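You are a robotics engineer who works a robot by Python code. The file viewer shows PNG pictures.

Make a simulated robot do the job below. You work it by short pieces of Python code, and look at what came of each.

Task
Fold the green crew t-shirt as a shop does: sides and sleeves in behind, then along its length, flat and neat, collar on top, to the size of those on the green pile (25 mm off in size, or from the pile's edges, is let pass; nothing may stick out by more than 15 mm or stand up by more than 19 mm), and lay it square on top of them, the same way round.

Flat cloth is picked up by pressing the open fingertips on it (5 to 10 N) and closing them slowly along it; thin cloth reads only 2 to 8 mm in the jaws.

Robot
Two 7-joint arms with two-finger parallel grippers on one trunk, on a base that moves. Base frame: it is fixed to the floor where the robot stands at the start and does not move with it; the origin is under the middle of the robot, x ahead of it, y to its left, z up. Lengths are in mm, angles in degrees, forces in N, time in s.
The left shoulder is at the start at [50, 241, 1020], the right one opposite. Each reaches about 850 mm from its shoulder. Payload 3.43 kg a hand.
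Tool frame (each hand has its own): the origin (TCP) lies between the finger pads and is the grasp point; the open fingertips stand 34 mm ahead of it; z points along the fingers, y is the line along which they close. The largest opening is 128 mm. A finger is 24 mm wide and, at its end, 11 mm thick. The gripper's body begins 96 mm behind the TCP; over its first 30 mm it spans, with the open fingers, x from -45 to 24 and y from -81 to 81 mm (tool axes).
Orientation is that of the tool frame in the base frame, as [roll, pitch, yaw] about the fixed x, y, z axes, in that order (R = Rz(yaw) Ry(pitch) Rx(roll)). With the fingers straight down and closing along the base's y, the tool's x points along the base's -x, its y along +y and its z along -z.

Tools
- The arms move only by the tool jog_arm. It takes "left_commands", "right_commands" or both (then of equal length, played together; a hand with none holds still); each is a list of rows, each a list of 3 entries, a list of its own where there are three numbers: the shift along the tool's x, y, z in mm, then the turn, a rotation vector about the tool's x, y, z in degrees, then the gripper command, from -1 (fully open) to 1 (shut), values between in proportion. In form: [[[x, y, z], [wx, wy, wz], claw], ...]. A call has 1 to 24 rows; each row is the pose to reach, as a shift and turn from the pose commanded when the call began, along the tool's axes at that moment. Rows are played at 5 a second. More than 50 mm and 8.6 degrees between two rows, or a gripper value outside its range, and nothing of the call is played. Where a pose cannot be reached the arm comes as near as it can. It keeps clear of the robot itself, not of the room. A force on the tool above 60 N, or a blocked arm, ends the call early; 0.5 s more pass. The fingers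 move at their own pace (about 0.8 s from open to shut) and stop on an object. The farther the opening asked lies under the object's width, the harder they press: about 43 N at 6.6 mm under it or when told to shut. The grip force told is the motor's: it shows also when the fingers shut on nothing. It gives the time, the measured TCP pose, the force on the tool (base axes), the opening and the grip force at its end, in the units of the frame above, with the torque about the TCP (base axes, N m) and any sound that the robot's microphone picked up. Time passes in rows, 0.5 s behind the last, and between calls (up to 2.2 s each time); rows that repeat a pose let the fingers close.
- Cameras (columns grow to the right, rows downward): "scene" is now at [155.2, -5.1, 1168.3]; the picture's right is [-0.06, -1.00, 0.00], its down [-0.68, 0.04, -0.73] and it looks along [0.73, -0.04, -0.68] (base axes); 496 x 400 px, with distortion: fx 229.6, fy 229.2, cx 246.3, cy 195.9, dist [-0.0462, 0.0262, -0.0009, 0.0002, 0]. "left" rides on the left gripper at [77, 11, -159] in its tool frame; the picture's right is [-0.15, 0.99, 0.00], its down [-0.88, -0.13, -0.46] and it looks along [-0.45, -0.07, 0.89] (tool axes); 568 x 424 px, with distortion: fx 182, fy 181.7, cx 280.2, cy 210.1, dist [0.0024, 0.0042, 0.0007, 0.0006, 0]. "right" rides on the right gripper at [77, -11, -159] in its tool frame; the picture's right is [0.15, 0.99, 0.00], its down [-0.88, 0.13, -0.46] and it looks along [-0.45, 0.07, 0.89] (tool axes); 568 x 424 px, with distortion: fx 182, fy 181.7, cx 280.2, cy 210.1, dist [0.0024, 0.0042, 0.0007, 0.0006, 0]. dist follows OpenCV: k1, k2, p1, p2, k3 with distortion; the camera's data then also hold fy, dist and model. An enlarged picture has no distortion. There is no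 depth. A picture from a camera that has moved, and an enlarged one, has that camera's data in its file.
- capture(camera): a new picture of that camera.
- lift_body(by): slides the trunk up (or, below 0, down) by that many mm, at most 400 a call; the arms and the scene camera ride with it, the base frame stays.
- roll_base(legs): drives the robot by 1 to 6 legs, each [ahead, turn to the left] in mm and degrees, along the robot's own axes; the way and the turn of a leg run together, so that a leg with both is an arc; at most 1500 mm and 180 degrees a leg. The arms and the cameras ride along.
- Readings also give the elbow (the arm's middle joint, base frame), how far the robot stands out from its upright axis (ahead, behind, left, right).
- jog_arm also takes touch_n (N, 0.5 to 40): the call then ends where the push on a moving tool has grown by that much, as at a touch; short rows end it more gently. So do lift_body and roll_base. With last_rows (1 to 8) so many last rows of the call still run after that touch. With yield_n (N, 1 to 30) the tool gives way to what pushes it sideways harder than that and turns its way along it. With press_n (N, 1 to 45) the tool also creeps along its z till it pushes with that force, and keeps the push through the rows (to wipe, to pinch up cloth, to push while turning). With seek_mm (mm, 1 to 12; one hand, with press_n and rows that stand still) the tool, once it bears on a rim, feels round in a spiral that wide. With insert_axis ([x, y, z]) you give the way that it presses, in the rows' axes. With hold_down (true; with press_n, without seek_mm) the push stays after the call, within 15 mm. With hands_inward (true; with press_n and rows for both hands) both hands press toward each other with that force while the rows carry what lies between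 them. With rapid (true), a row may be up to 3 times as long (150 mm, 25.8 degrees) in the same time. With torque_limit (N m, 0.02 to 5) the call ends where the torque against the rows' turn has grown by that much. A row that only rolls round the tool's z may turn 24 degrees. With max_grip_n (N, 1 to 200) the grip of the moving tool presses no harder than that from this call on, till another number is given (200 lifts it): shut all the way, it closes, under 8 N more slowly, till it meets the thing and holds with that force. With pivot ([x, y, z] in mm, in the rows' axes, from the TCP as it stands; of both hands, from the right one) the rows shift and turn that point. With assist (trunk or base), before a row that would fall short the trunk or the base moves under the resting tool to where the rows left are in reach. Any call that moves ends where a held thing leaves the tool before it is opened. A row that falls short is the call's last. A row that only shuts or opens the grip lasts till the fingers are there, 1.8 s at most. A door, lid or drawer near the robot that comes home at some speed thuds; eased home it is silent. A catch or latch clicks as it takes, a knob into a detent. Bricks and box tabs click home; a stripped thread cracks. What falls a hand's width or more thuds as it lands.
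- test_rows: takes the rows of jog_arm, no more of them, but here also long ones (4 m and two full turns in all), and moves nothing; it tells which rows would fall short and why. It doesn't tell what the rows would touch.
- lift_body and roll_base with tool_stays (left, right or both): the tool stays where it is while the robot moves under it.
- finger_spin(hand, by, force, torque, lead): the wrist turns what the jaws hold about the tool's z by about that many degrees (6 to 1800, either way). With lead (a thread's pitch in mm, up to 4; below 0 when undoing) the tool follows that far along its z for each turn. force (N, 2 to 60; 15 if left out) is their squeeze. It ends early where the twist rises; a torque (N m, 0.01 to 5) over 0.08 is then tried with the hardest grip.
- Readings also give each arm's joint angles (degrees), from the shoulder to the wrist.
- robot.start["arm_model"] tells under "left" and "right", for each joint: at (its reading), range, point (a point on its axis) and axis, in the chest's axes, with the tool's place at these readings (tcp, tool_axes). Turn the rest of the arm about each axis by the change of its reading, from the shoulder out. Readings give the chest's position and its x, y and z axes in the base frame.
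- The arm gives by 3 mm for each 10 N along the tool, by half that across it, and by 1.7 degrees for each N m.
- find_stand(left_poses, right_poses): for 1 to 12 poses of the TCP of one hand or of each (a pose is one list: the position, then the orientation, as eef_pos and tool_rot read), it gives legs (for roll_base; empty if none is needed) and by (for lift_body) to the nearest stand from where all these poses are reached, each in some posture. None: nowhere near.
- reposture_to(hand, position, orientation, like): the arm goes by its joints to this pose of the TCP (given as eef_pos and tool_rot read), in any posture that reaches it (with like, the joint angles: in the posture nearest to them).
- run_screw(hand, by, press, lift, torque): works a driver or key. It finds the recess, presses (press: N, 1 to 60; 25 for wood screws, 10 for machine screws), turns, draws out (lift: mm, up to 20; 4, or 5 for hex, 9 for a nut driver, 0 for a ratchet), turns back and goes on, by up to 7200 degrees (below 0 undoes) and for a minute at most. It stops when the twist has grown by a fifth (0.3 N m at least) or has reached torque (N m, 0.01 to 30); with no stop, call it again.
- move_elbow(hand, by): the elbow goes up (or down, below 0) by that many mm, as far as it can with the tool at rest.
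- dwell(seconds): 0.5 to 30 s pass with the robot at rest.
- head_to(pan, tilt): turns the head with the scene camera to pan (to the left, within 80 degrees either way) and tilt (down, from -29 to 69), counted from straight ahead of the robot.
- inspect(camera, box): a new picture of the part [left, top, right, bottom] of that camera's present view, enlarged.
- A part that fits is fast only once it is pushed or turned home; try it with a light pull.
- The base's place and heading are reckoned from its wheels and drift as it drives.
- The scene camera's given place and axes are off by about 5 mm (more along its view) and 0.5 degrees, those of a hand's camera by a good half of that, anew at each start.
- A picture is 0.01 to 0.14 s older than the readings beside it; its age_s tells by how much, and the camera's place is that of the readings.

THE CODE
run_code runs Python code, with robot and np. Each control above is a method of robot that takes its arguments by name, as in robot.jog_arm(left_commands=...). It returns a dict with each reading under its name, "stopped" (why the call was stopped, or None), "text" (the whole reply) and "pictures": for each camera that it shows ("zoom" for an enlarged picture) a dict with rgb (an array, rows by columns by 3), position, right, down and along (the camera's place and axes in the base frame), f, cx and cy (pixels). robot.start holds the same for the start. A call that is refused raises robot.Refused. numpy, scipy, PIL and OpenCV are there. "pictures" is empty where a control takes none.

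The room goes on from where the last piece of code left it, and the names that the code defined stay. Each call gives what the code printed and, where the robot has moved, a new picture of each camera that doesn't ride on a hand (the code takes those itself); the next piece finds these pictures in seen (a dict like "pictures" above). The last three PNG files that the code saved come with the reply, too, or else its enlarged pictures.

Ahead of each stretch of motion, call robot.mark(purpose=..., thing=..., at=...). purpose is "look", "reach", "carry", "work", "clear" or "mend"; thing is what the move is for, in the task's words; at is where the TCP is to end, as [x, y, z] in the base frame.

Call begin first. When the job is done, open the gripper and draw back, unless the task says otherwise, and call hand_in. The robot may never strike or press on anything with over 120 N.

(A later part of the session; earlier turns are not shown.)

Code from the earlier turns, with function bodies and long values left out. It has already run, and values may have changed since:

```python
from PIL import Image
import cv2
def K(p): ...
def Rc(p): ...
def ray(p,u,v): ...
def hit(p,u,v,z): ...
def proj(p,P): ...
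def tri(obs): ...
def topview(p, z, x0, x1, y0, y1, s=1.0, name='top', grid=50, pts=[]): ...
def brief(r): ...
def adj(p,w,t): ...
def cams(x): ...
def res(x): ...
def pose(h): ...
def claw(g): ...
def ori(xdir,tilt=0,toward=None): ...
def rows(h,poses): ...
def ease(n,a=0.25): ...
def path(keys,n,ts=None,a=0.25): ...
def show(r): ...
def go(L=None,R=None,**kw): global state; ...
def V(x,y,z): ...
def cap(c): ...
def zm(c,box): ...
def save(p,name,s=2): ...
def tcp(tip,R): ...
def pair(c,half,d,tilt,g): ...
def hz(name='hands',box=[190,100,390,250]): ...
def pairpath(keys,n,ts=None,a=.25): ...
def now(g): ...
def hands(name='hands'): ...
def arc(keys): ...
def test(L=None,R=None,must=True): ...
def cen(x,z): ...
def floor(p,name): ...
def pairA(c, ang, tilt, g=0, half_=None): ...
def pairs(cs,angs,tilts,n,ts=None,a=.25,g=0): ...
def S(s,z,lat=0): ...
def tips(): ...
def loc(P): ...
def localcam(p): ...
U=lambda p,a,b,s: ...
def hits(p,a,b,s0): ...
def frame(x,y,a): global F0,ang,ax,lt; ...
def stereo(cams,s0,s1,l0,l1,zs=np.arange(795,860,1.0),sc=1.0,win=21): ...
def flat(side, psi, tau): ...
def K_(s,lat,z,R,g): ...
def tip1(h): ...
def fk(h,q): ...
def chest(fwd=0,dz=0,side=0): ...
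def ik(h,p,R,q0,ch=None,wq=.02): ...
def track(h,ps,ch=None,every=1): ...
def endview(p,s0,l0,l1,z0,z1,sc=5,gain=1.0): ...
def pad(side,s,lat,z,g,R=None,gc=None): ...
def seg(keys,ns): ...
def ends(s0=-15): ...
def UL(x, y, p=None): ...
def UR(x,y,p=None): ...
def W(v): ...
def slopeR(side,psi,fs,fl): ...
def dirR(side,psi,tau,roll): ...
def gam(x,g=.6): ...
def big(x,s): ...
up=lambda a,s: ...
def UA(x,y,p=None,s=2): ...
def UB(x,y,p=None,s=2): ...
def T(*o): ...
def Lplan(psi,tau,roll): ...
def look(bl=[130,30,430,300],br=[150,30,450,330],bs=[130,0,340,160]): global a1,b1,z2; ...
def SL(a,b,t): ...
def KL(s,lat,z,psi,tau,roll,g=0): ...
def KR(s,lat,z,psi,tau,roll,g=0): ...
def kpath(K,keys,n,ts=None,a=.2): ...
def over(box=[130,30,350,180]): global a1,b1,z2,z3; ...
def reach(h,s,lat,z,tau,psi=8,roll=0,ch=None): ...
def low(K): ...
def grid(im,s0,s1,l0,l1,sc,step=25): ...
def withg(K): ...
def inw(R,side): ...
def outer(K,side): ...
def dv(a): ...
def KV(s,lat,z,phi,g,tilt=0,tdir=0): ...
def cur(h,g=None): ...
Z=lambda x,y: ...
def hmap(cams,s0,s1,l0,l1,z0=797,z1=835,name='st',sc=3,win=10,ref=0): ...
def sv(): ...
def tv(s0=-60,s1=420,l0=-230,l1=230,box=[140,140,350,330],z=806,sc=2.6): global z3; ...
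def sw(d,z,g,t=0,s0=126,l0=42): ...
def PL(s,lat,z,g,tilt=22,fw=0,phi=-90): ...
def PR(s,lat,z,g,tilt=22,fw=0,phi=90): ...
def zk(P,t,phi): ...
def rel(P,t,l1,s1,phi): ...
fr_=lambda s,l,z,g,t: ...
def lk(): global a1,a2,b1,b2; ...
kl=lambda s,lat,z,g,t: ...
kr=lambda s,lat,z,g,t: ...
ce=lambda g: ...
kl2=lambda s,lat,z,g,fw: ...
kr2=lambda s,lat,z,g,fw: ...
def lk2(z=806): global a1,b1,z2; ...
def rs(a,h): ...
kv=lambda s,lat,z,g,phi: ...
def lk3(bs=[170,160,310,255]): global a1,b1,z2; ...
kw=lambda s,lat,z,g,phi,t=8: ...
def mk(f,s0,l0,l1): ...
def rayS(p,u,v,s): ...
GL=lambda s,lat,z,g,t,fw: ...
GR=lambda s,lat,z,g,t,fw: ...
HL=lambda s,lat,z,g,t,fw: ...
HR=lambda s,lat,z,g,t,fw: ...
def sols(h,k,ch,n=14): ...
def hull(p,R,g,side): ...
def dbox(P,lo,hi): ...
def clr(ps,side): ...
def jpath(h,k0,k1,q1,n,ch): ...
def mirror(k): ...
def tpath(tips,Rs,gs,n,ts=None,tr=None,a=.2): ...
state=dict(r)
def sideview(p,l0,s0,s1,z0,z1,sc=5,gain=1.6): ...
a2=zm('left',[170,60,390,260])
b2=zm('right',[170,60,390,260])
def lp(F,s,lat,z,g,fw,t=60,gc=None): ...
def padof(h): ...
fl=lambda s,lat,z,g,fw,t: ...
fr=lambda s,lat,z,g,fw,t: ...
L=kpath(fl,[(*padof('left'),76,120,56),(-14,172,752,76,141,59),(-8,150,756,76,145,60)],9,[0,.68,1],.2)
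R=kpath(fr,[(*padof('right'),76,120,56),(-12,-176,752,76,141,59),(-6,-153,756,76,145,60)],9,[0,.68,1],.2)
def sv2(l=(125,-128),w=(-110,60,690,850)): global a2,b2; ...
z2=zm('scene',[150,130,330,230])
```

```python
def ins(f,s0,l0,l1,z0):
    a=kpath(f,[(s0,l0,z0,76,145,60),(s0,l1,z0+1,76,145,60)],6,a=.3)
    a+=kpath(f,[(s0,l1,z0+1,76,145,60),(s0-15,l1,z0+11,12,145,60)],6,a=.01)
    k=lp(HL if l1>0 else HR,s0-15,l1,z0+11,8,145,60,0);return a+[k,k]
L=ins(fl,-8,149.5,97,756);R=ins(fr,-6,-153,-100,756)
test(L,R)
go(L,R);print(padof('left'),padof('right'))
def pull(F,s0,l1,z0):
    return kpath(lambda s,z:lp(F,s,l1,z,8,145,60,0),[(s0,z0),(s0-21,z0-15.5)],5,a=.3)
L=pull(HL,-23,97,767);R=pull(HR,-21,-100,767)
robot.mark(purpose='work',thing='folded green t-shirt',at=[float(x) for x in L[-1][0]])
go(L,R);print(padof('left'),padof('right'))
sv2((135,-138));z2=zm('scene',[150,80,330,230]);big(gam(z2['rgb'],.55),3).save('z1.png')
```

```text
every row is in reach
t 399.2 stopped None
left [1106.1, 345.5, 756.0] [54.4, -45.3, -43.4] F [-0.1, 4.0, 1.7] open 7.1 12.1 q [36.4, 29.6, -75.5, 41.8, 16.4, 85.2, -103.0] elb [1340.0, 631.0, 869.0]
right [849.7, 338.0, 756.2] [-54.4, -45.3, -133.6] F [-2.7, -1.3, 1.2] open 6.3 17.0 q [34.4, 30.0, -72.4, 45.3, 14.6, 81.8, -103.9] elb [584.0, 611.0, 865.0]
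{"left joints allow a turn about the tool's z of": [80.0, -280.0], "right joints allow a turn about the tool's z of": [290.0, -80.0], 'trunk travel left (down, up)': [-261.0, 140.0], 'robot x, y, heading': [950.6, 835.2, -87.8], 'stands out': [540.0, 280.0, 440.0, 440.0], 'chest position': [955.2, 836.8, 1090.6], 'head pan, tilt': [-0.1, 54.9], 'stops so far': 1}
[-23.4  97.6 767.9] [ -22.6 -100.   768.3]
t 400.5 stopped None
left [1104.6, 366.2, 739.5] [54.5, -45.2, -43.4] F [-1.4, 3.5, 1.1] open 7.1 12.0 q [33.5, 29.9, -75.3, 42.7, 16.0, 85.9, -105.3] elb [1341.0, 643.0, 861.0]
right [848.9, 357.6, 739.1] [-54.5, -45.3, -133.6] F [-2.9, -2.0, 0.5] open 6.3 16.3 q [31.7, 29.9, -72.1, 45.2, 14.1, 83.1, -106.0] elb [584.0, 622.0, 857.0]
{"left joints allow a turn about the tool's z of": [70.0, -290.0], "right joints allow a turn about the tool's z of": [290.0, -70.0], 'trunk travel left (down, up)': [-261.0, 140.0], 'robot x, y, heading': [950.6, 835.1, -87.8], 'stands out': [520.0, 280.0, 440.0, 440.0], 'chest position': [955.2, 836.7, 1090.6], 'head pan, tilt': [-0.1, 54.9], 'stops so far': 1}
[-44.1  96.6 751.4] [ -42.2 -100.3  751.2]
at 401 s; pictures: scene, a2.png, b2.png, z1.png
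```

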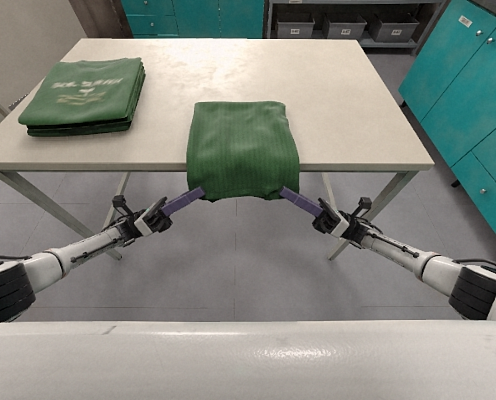

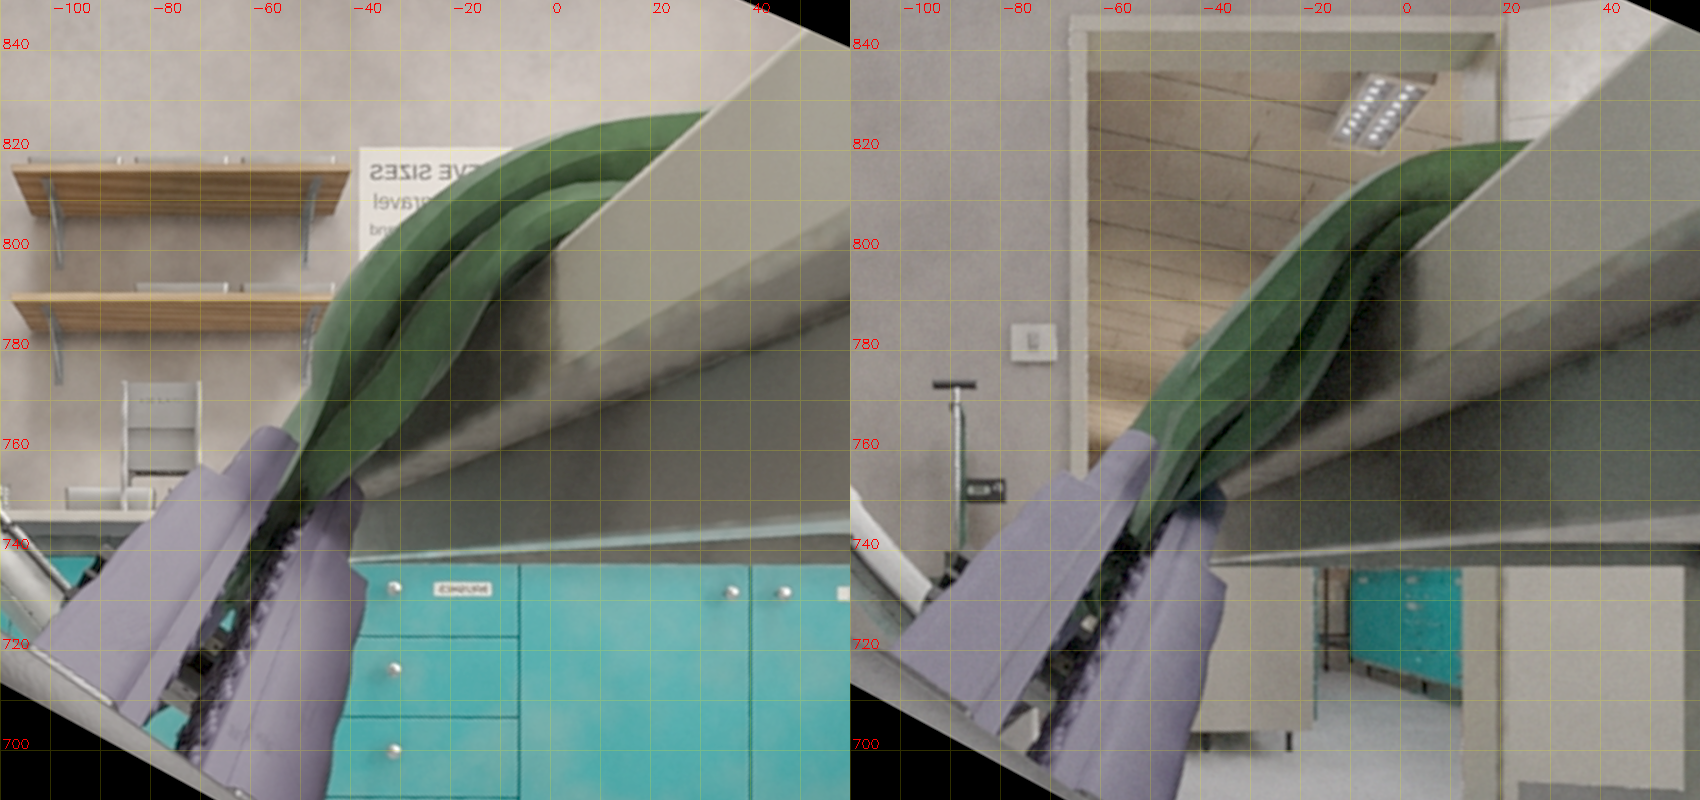

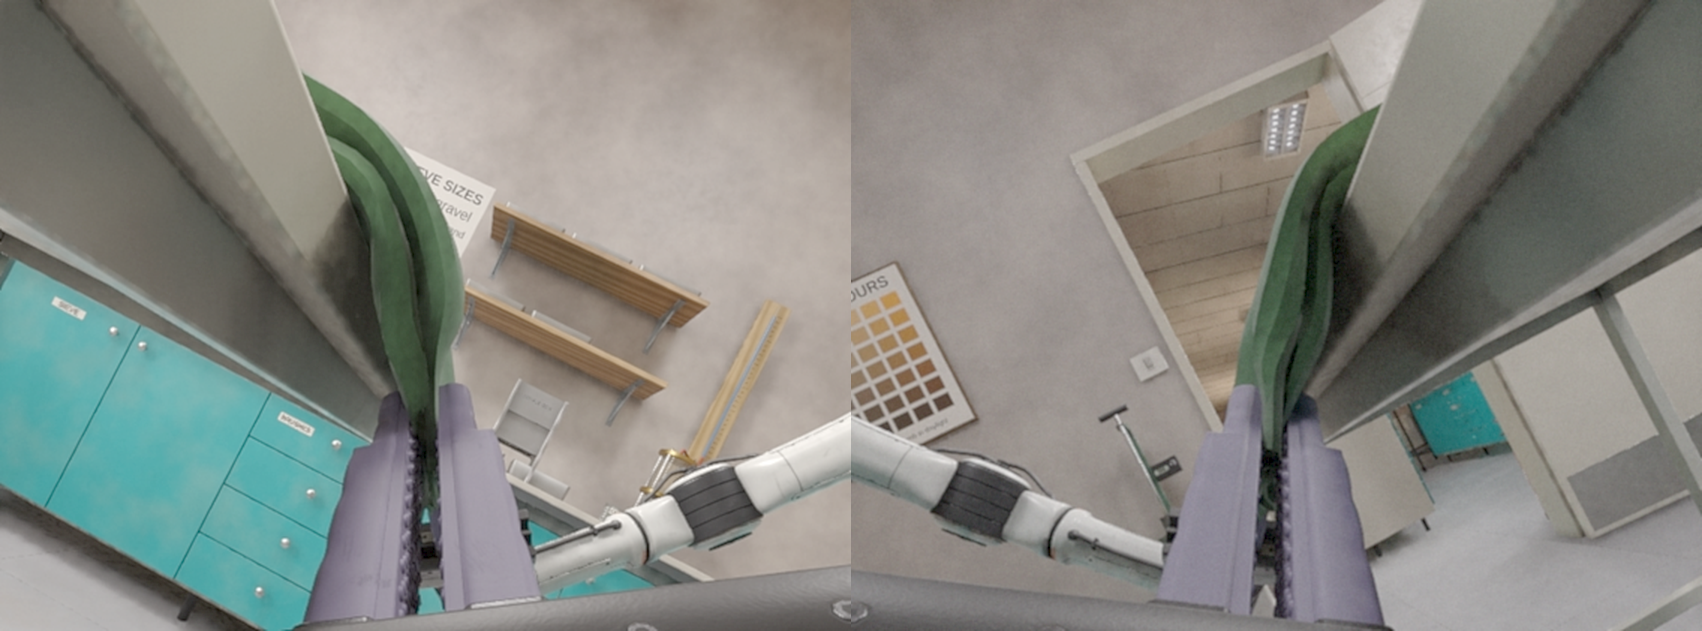

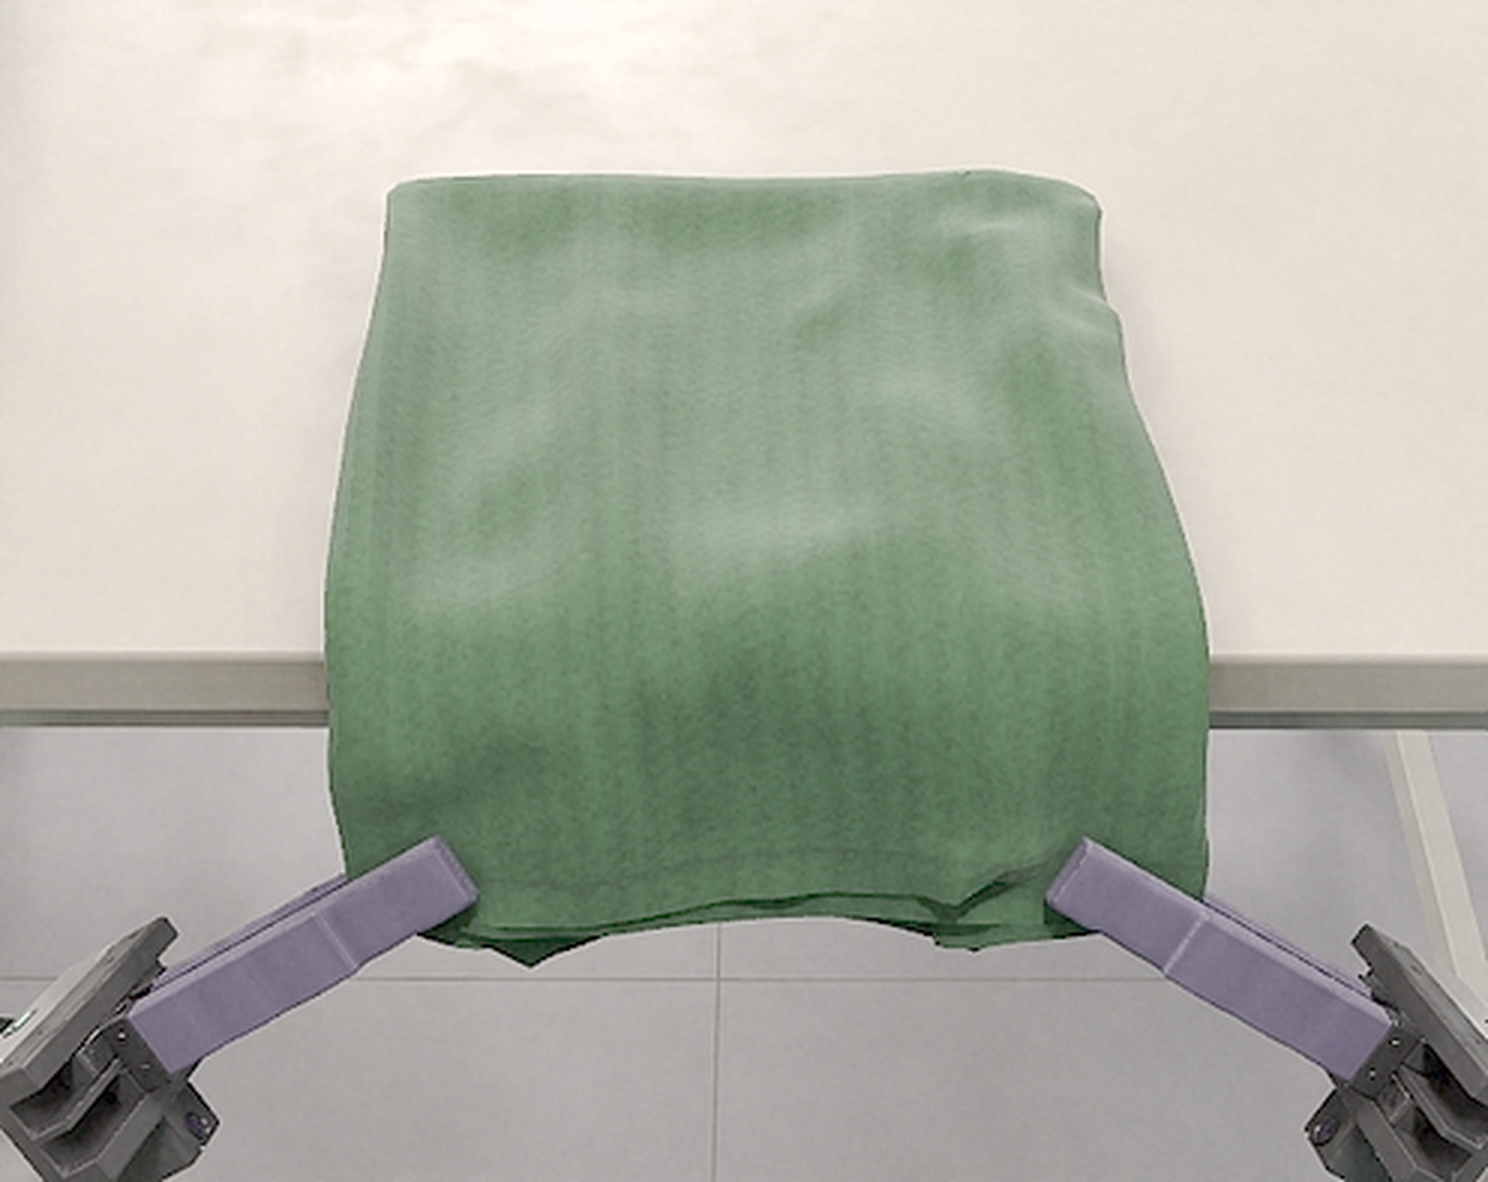

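```python
def regrip(f,p0,ds,l1):
    l0=p0[1]
    return kpath(f,[(p0[0],l0,p0[2],8,145,60),(-26+ds,l0,740,46,147,60),(-4+ds,l0,738,72,150,60),(-4+ds,l1,754.5,72,150,60)],11,[0,.3,.6,1],.12)
L=regrip(fl,padof('left'),0,88);test(L);print([c[0] for c in clr(L,1)],[round(dbox(hull(*k,1),(22,-600,735),(700,700,775))) for k in L])
robot.mark(purpose='reach',thing='shoulder of the folded green t-shirt',at=[float(x) for x in L[-1][0]])
go(L);print(padof('left'))
sv2((120,-138));z2=zm('scene',[150,130,330,230]);big(gam(z2['rgb'],.55),3).save('z1.png')
```

```text
every row is in reach
[36, 35, 34, 31, 28, 28, 28, 25, 21, 15, 12] [51, 45, 39, 32, 22, 15, 14, 14, 14, 14, 14]
t 403.1 stopped None
left [1096.6, 353.2, 757.7] [49.8, -48.4, -40.0] F [-1.3, 2.9, 1.0] open 70.7 0.0 q [35.7, 28.5, -74.2, 41.7, 14.4, 86.4, -107.0] elb [1335.0, 631.0, 865.0]
right [849.0, 357.4, 739.3] [-54.5, -45.3, -133.6] F [-3.0, -1.9, 0.4] open 6.3 15.5 q [31.8, 29.9, -72.2, 45.2, 14.1, 83.1, -106.0] elb [584.0, 621.0, 857.0]
{"left joints allow a turn about the tool's z of": [70.0, -290.0], 'trunk travel left (down, up)': [-261.0, 140.0], 'robot x, y, heading': [950.6, 835.1, -87.8], 'stands out': [540.0, 280.0, 440.0, 440.0], 'chest position': [955.2, 836.8, 1090.6], 'head pan, tilt': [-0.1, 54.9], 'stops so far': 1}
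[ -4.9  88.3 754.3]
at 403 s; pictures: scene, a2.png, b2.png, z1.png
```

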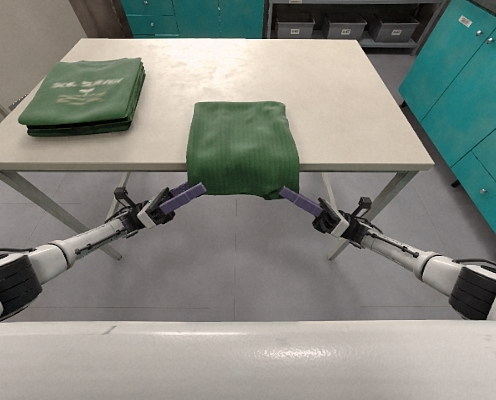

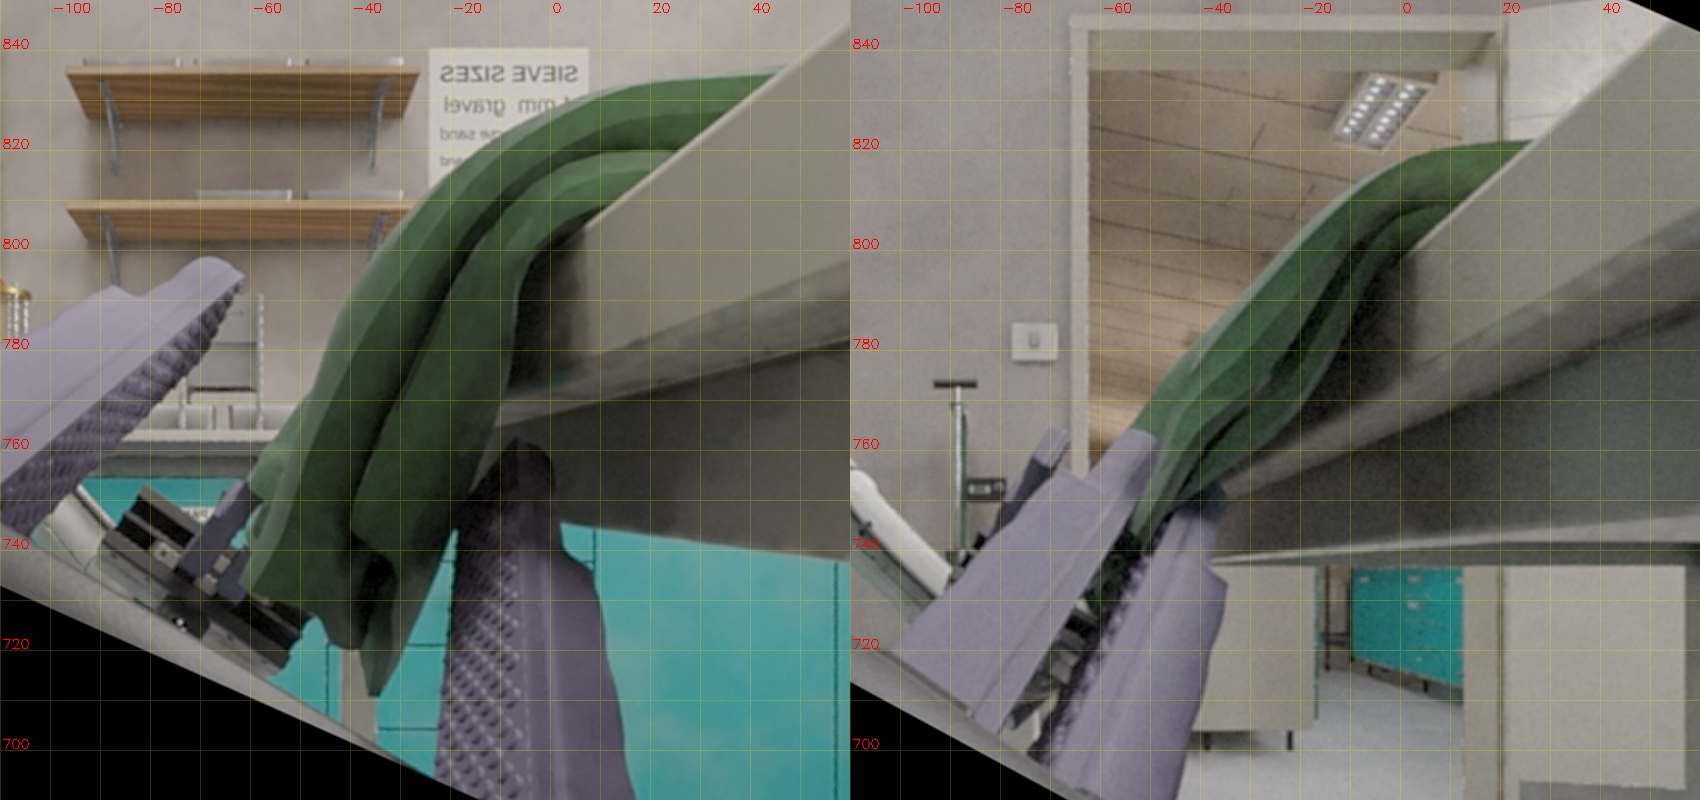

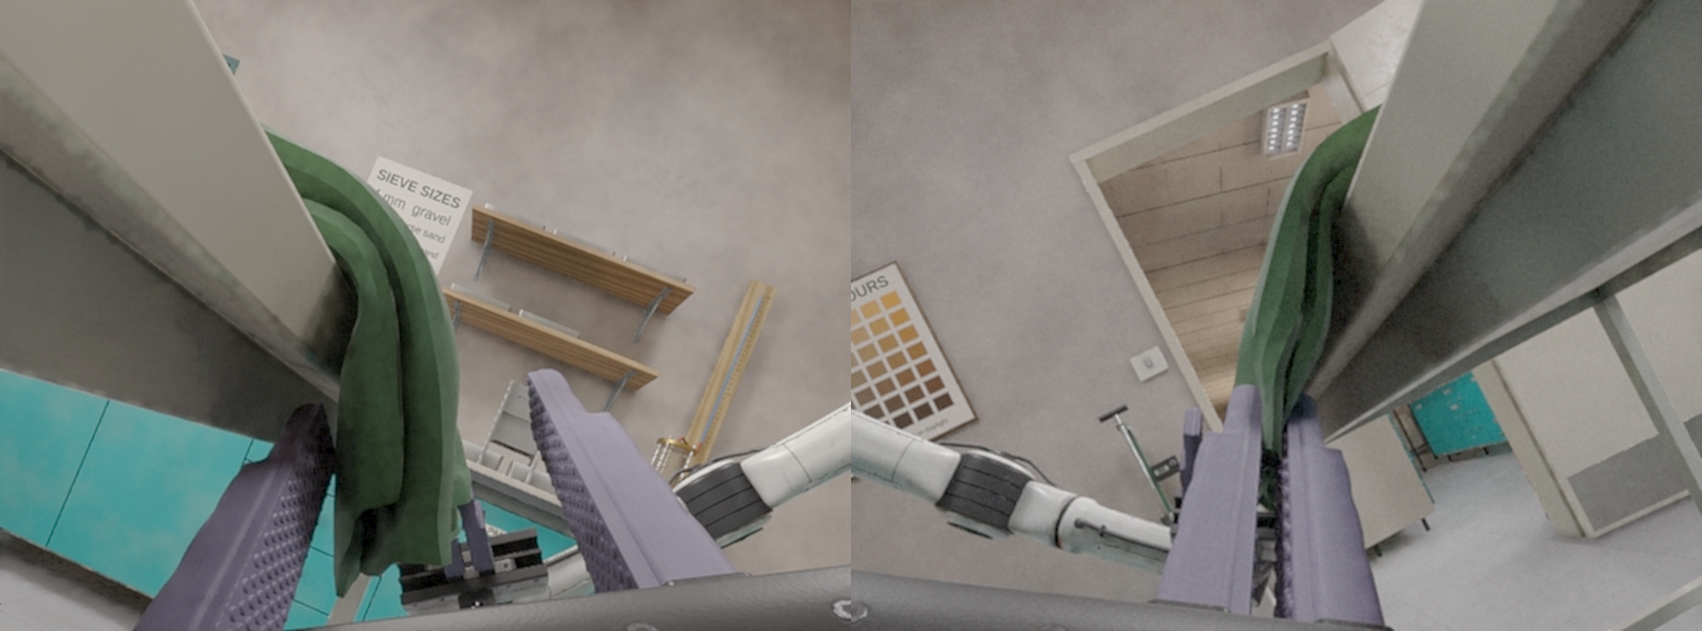

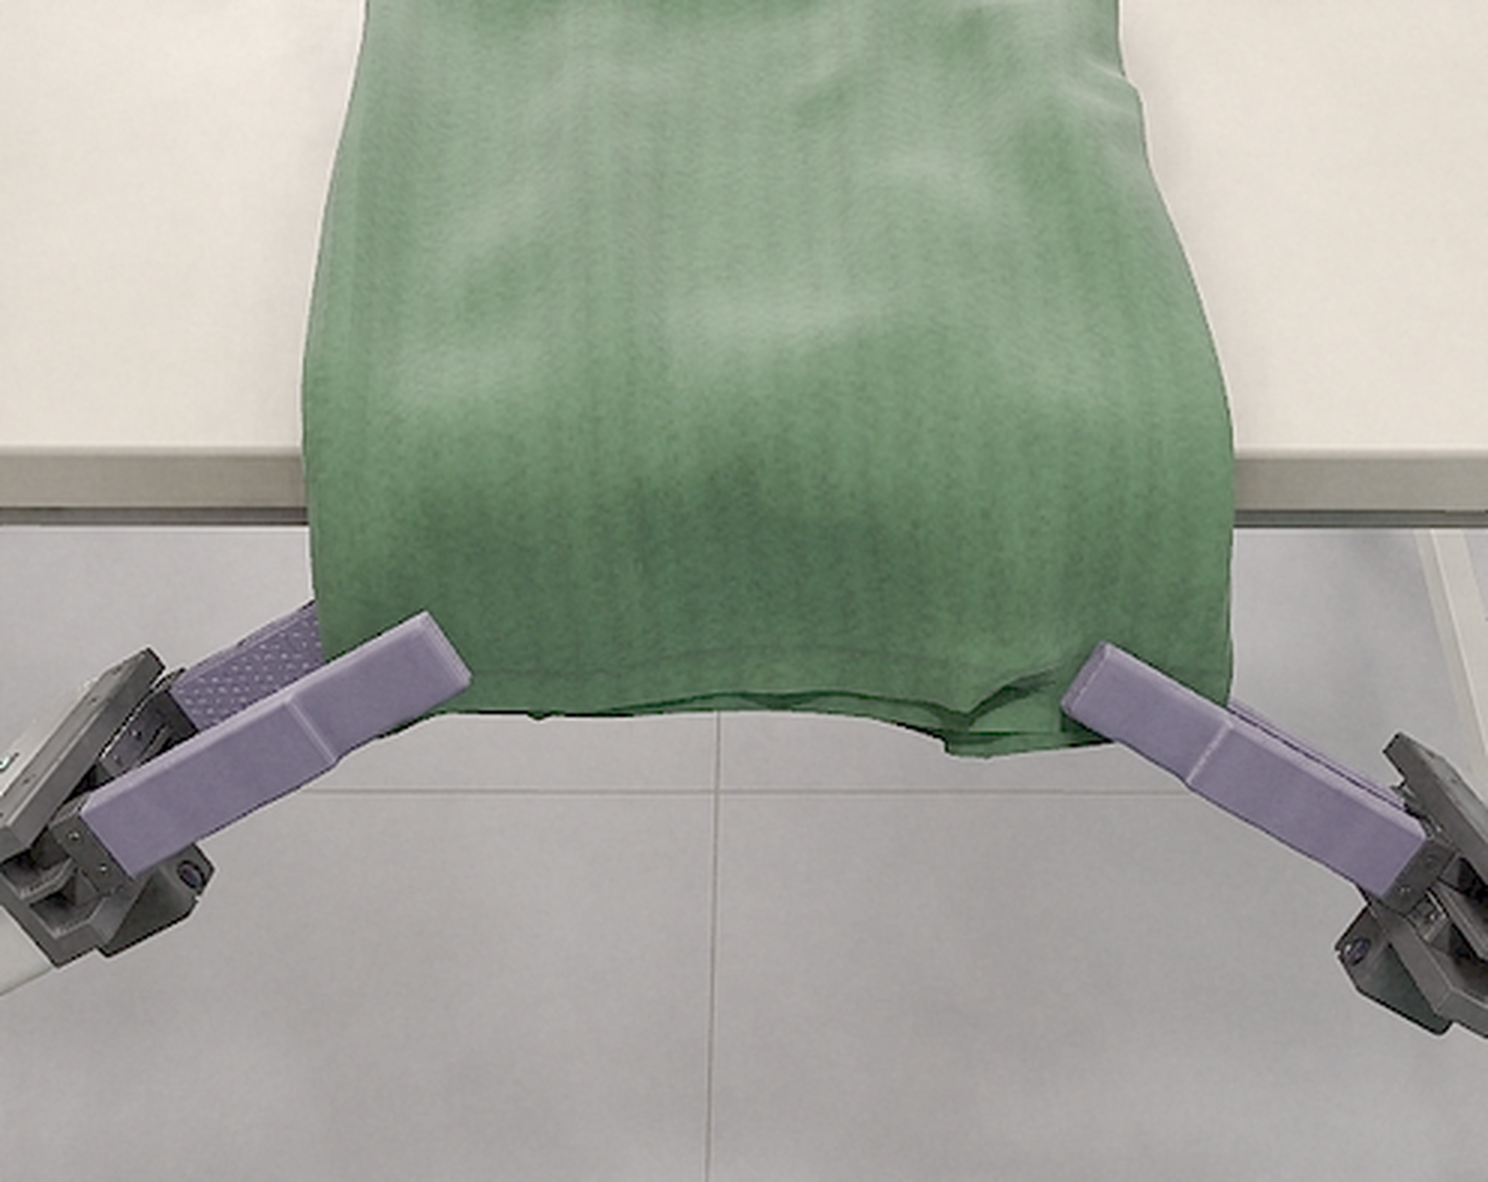

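```python
def shut(f,F,p0,ds):
    l1=p0[1];a=kpath(f,[(p0[0],l1,p0[2],72,150,60),(-20+ds,l1,762,13,150,60)],6,a=.01)
    k=lp(F,-20+ds,l1,762,8,150,60,0);return a+[k,k,k]
L=shut(fl,HL,padof('left'),0)
R=regrip(fr,padof('right'),2.5,-91)
R=[cur('right',0)]*len(L)+R;L+= [L[-1]]*11
test(L,R)
go(L,R);print(padof('left'),padof('right'))
sv2((120,-123));z2=zm('scene',[150,130,330,230]);big(gam(z2['rgb'],.55),3).save('z1.png')
```

```text
every row is in reach
t 407.5 stopped None
left [1096.4, 341.8, 749.8] [48.7, -48.5, -39.3] F [-1.1, 3.8, 1.1] open 7.8 17.0 q [37.5, 22.5, -74.1, 29.8, 13.9, 92.4, -105.5] elb [1305.0, 616.0, 861.0]
right [858.8, 345.1, 757.9] [-48.8, -48.4, -138.1] F [-5.0, -1.1, 0.5] open 70.4 0.1 q [33.8, 28.1, -70.8, 43.9, 12.8, 83.9, -108.2] elb [593.0, 611.0, 860.0]
{"left joints allow a turn about the tool's z of": [70.0, -280.0], "right joints allow a turn about the tool's z of": [290.0, -70.0], 'trunk travel left (down, up)': [-261.0, 140.0], 'robot x, y, heading': [950.6, 835.1, -87.8], 'stands out': [540.0, 280.0, 400.0, 440.0], 'chest position': [955.2, 836.8, 1090.6], 'head pan, tilt': [-0.1, 54.9], 'stops so far': 1}
[-20.8  87.8 762.7] [ -2.6 -90.9 755.2]
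at 408 s; pictures: scene, a2.png, b2.png, z1.png
```

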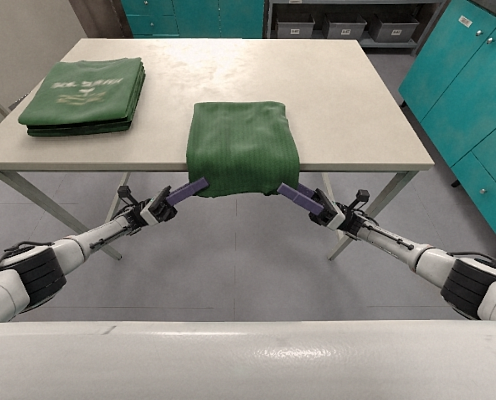

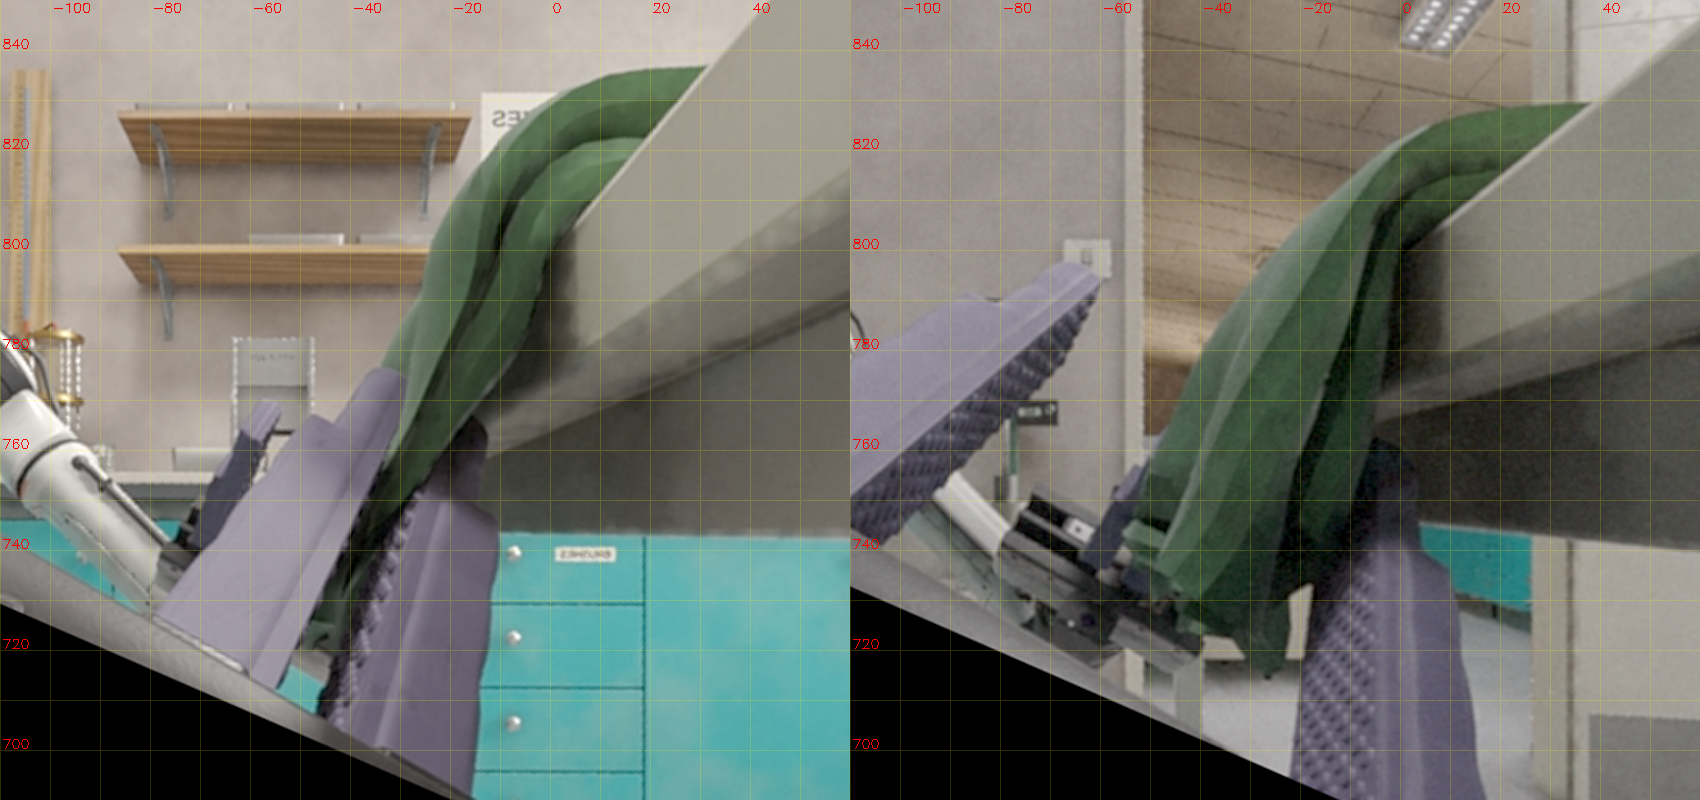

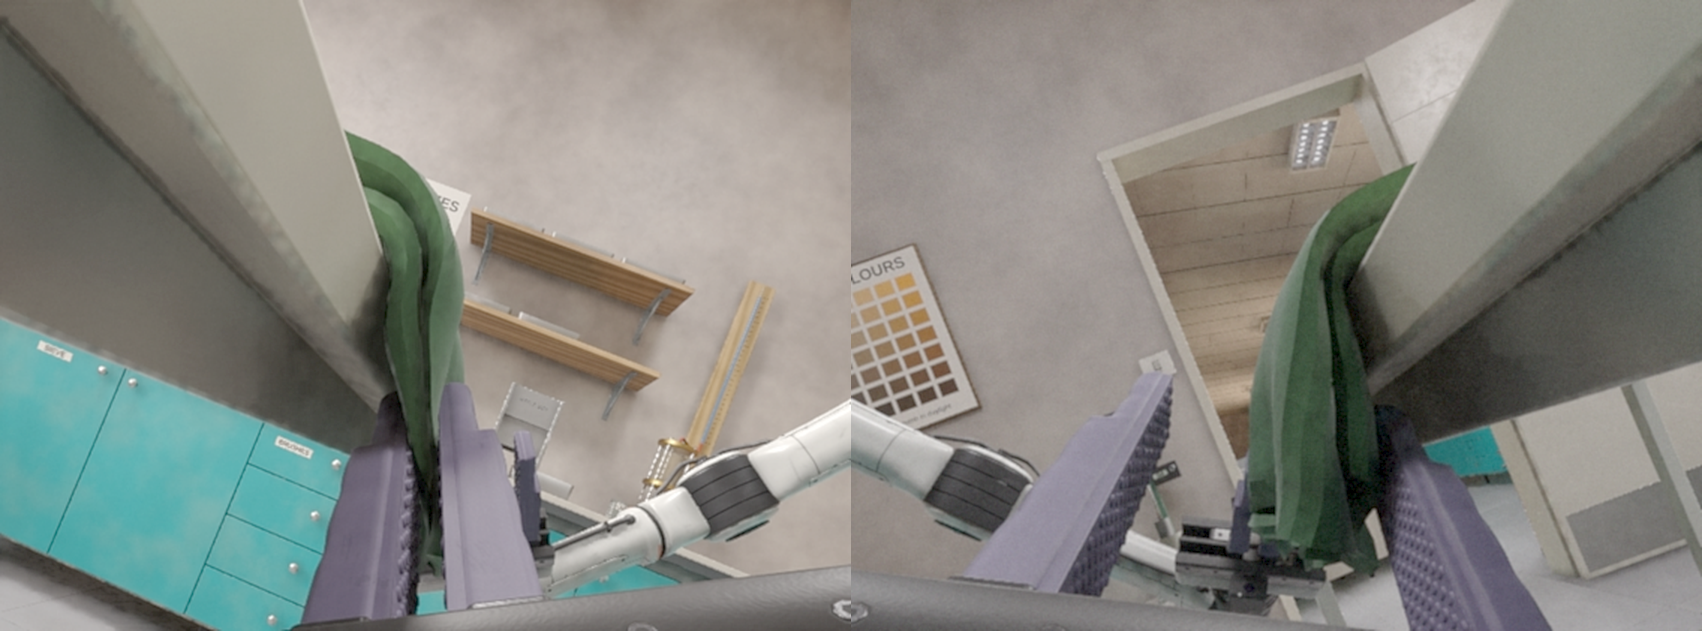

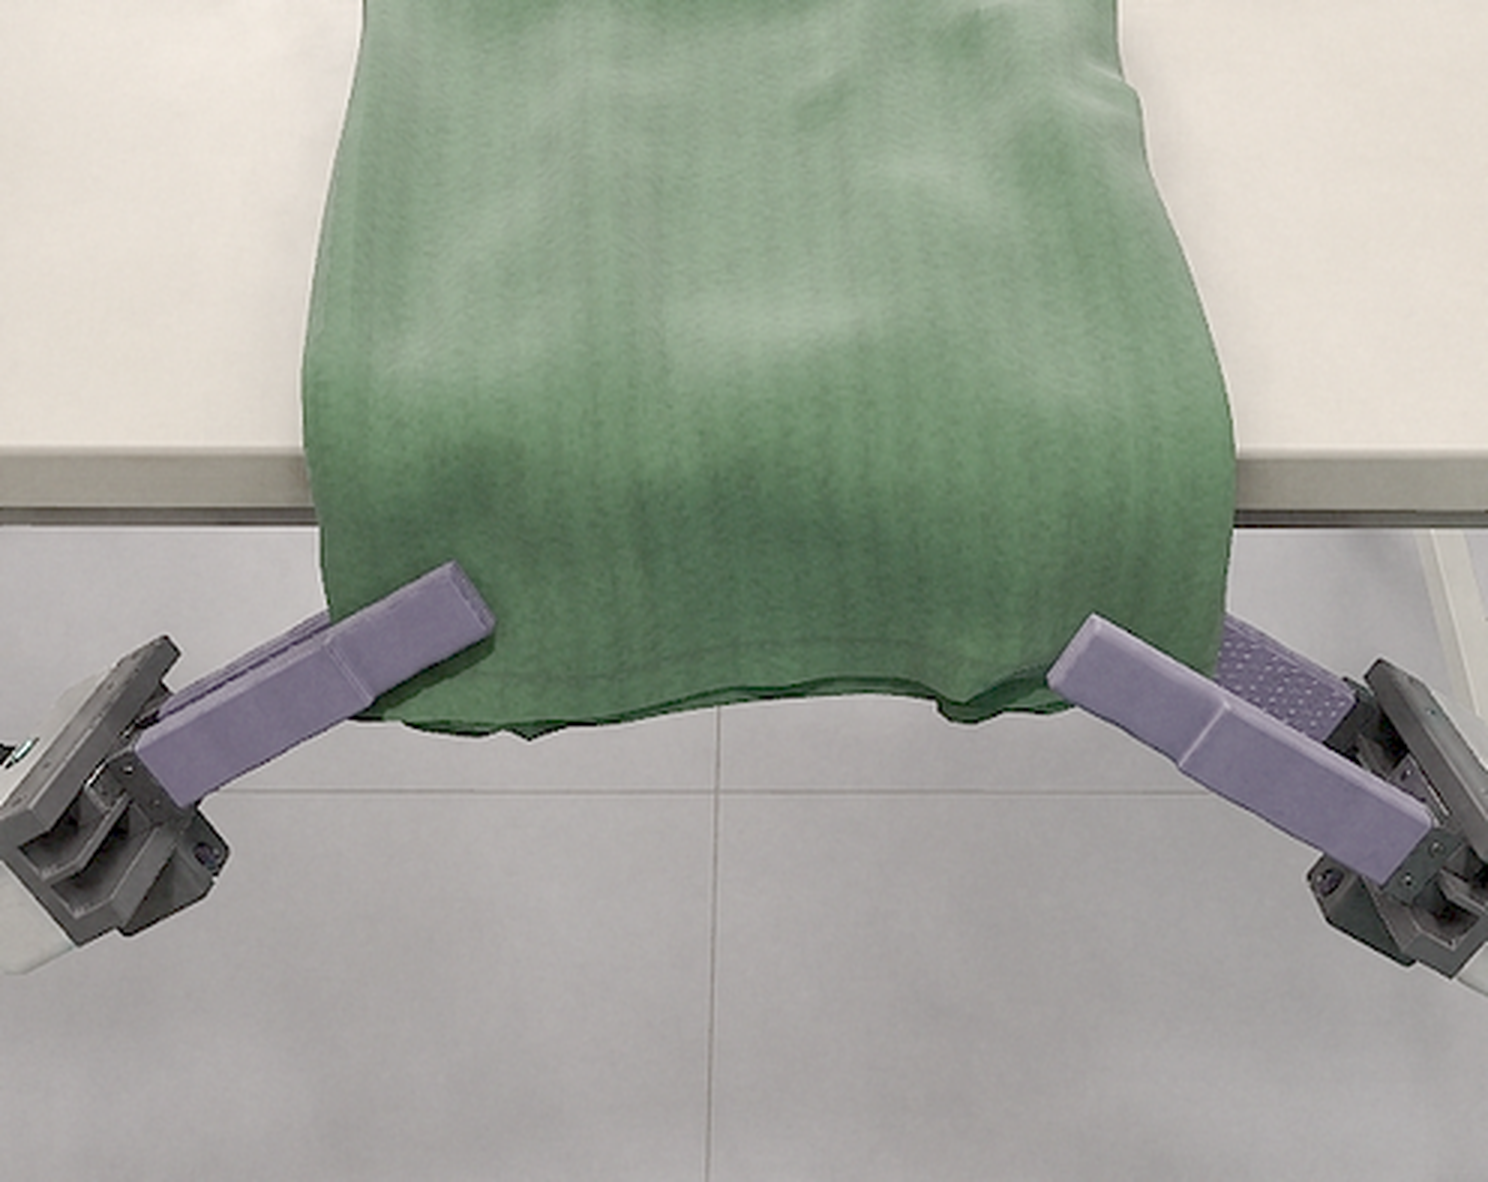

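```python
R=shut(fr,HR,padof('right'),2.5)
go(None,R);print(padof('left'),padof('right'))
zp=zm('scene',[5,40,165,150]);big(gam(zp['rgb'],.6),3).save('z1.png')
Image.fromarray(grid(topview(localcam(zp),852,0,560,230,720,2.2,None,0),0,560,230,720,2.2)).save('top.png')
sv2((120,-123))
```

```text
t 409.5 stopped None
left [1096.5, 341.8, 749.7] [48.7, -48.5, -39.3] F [-1.3, 3.9, 1.0] open 7.8 17.2 q [37.5, 22.5, -74.1, 29.8, 13.8, 92.3, -105.5] elb [1305.0, 616.0, 861.0]
right [858.7, 332.9, 749.2] [-49.2, -48.7, -137.7] F [-3.5, 0.4, 0.2] open 7.7 20.5 q [35.8, 23.5, -71.0, 34.4, 11.9, 88.2, -106.6] elb [616.0, 599.0, 858.0]
{"right joints allow a turn about the tool's z of": [290.0, -70.0], 'trunk travel left (down, up)': [-261.0, 140.0], 'robot x, y, heading': [950.6, 835.2, -87.8], 'stands out': [540.0, 280.0, 400.0, 410.0], 'chest position': [955.2, 836.8, 1090.6], 'head pan, tilt': [-0.1, 54.9], 'stops so far': 1, 'left_mean force': [-1.15, 3.83, 1.08], 'right_mean force': [-3.58, -0.1, 0.42]}
[-20.8  87.9 762.6] [-17.6 -91.2 761.9]
at 410 s; pictures: scene, top.png, a2.png, b2.png
```

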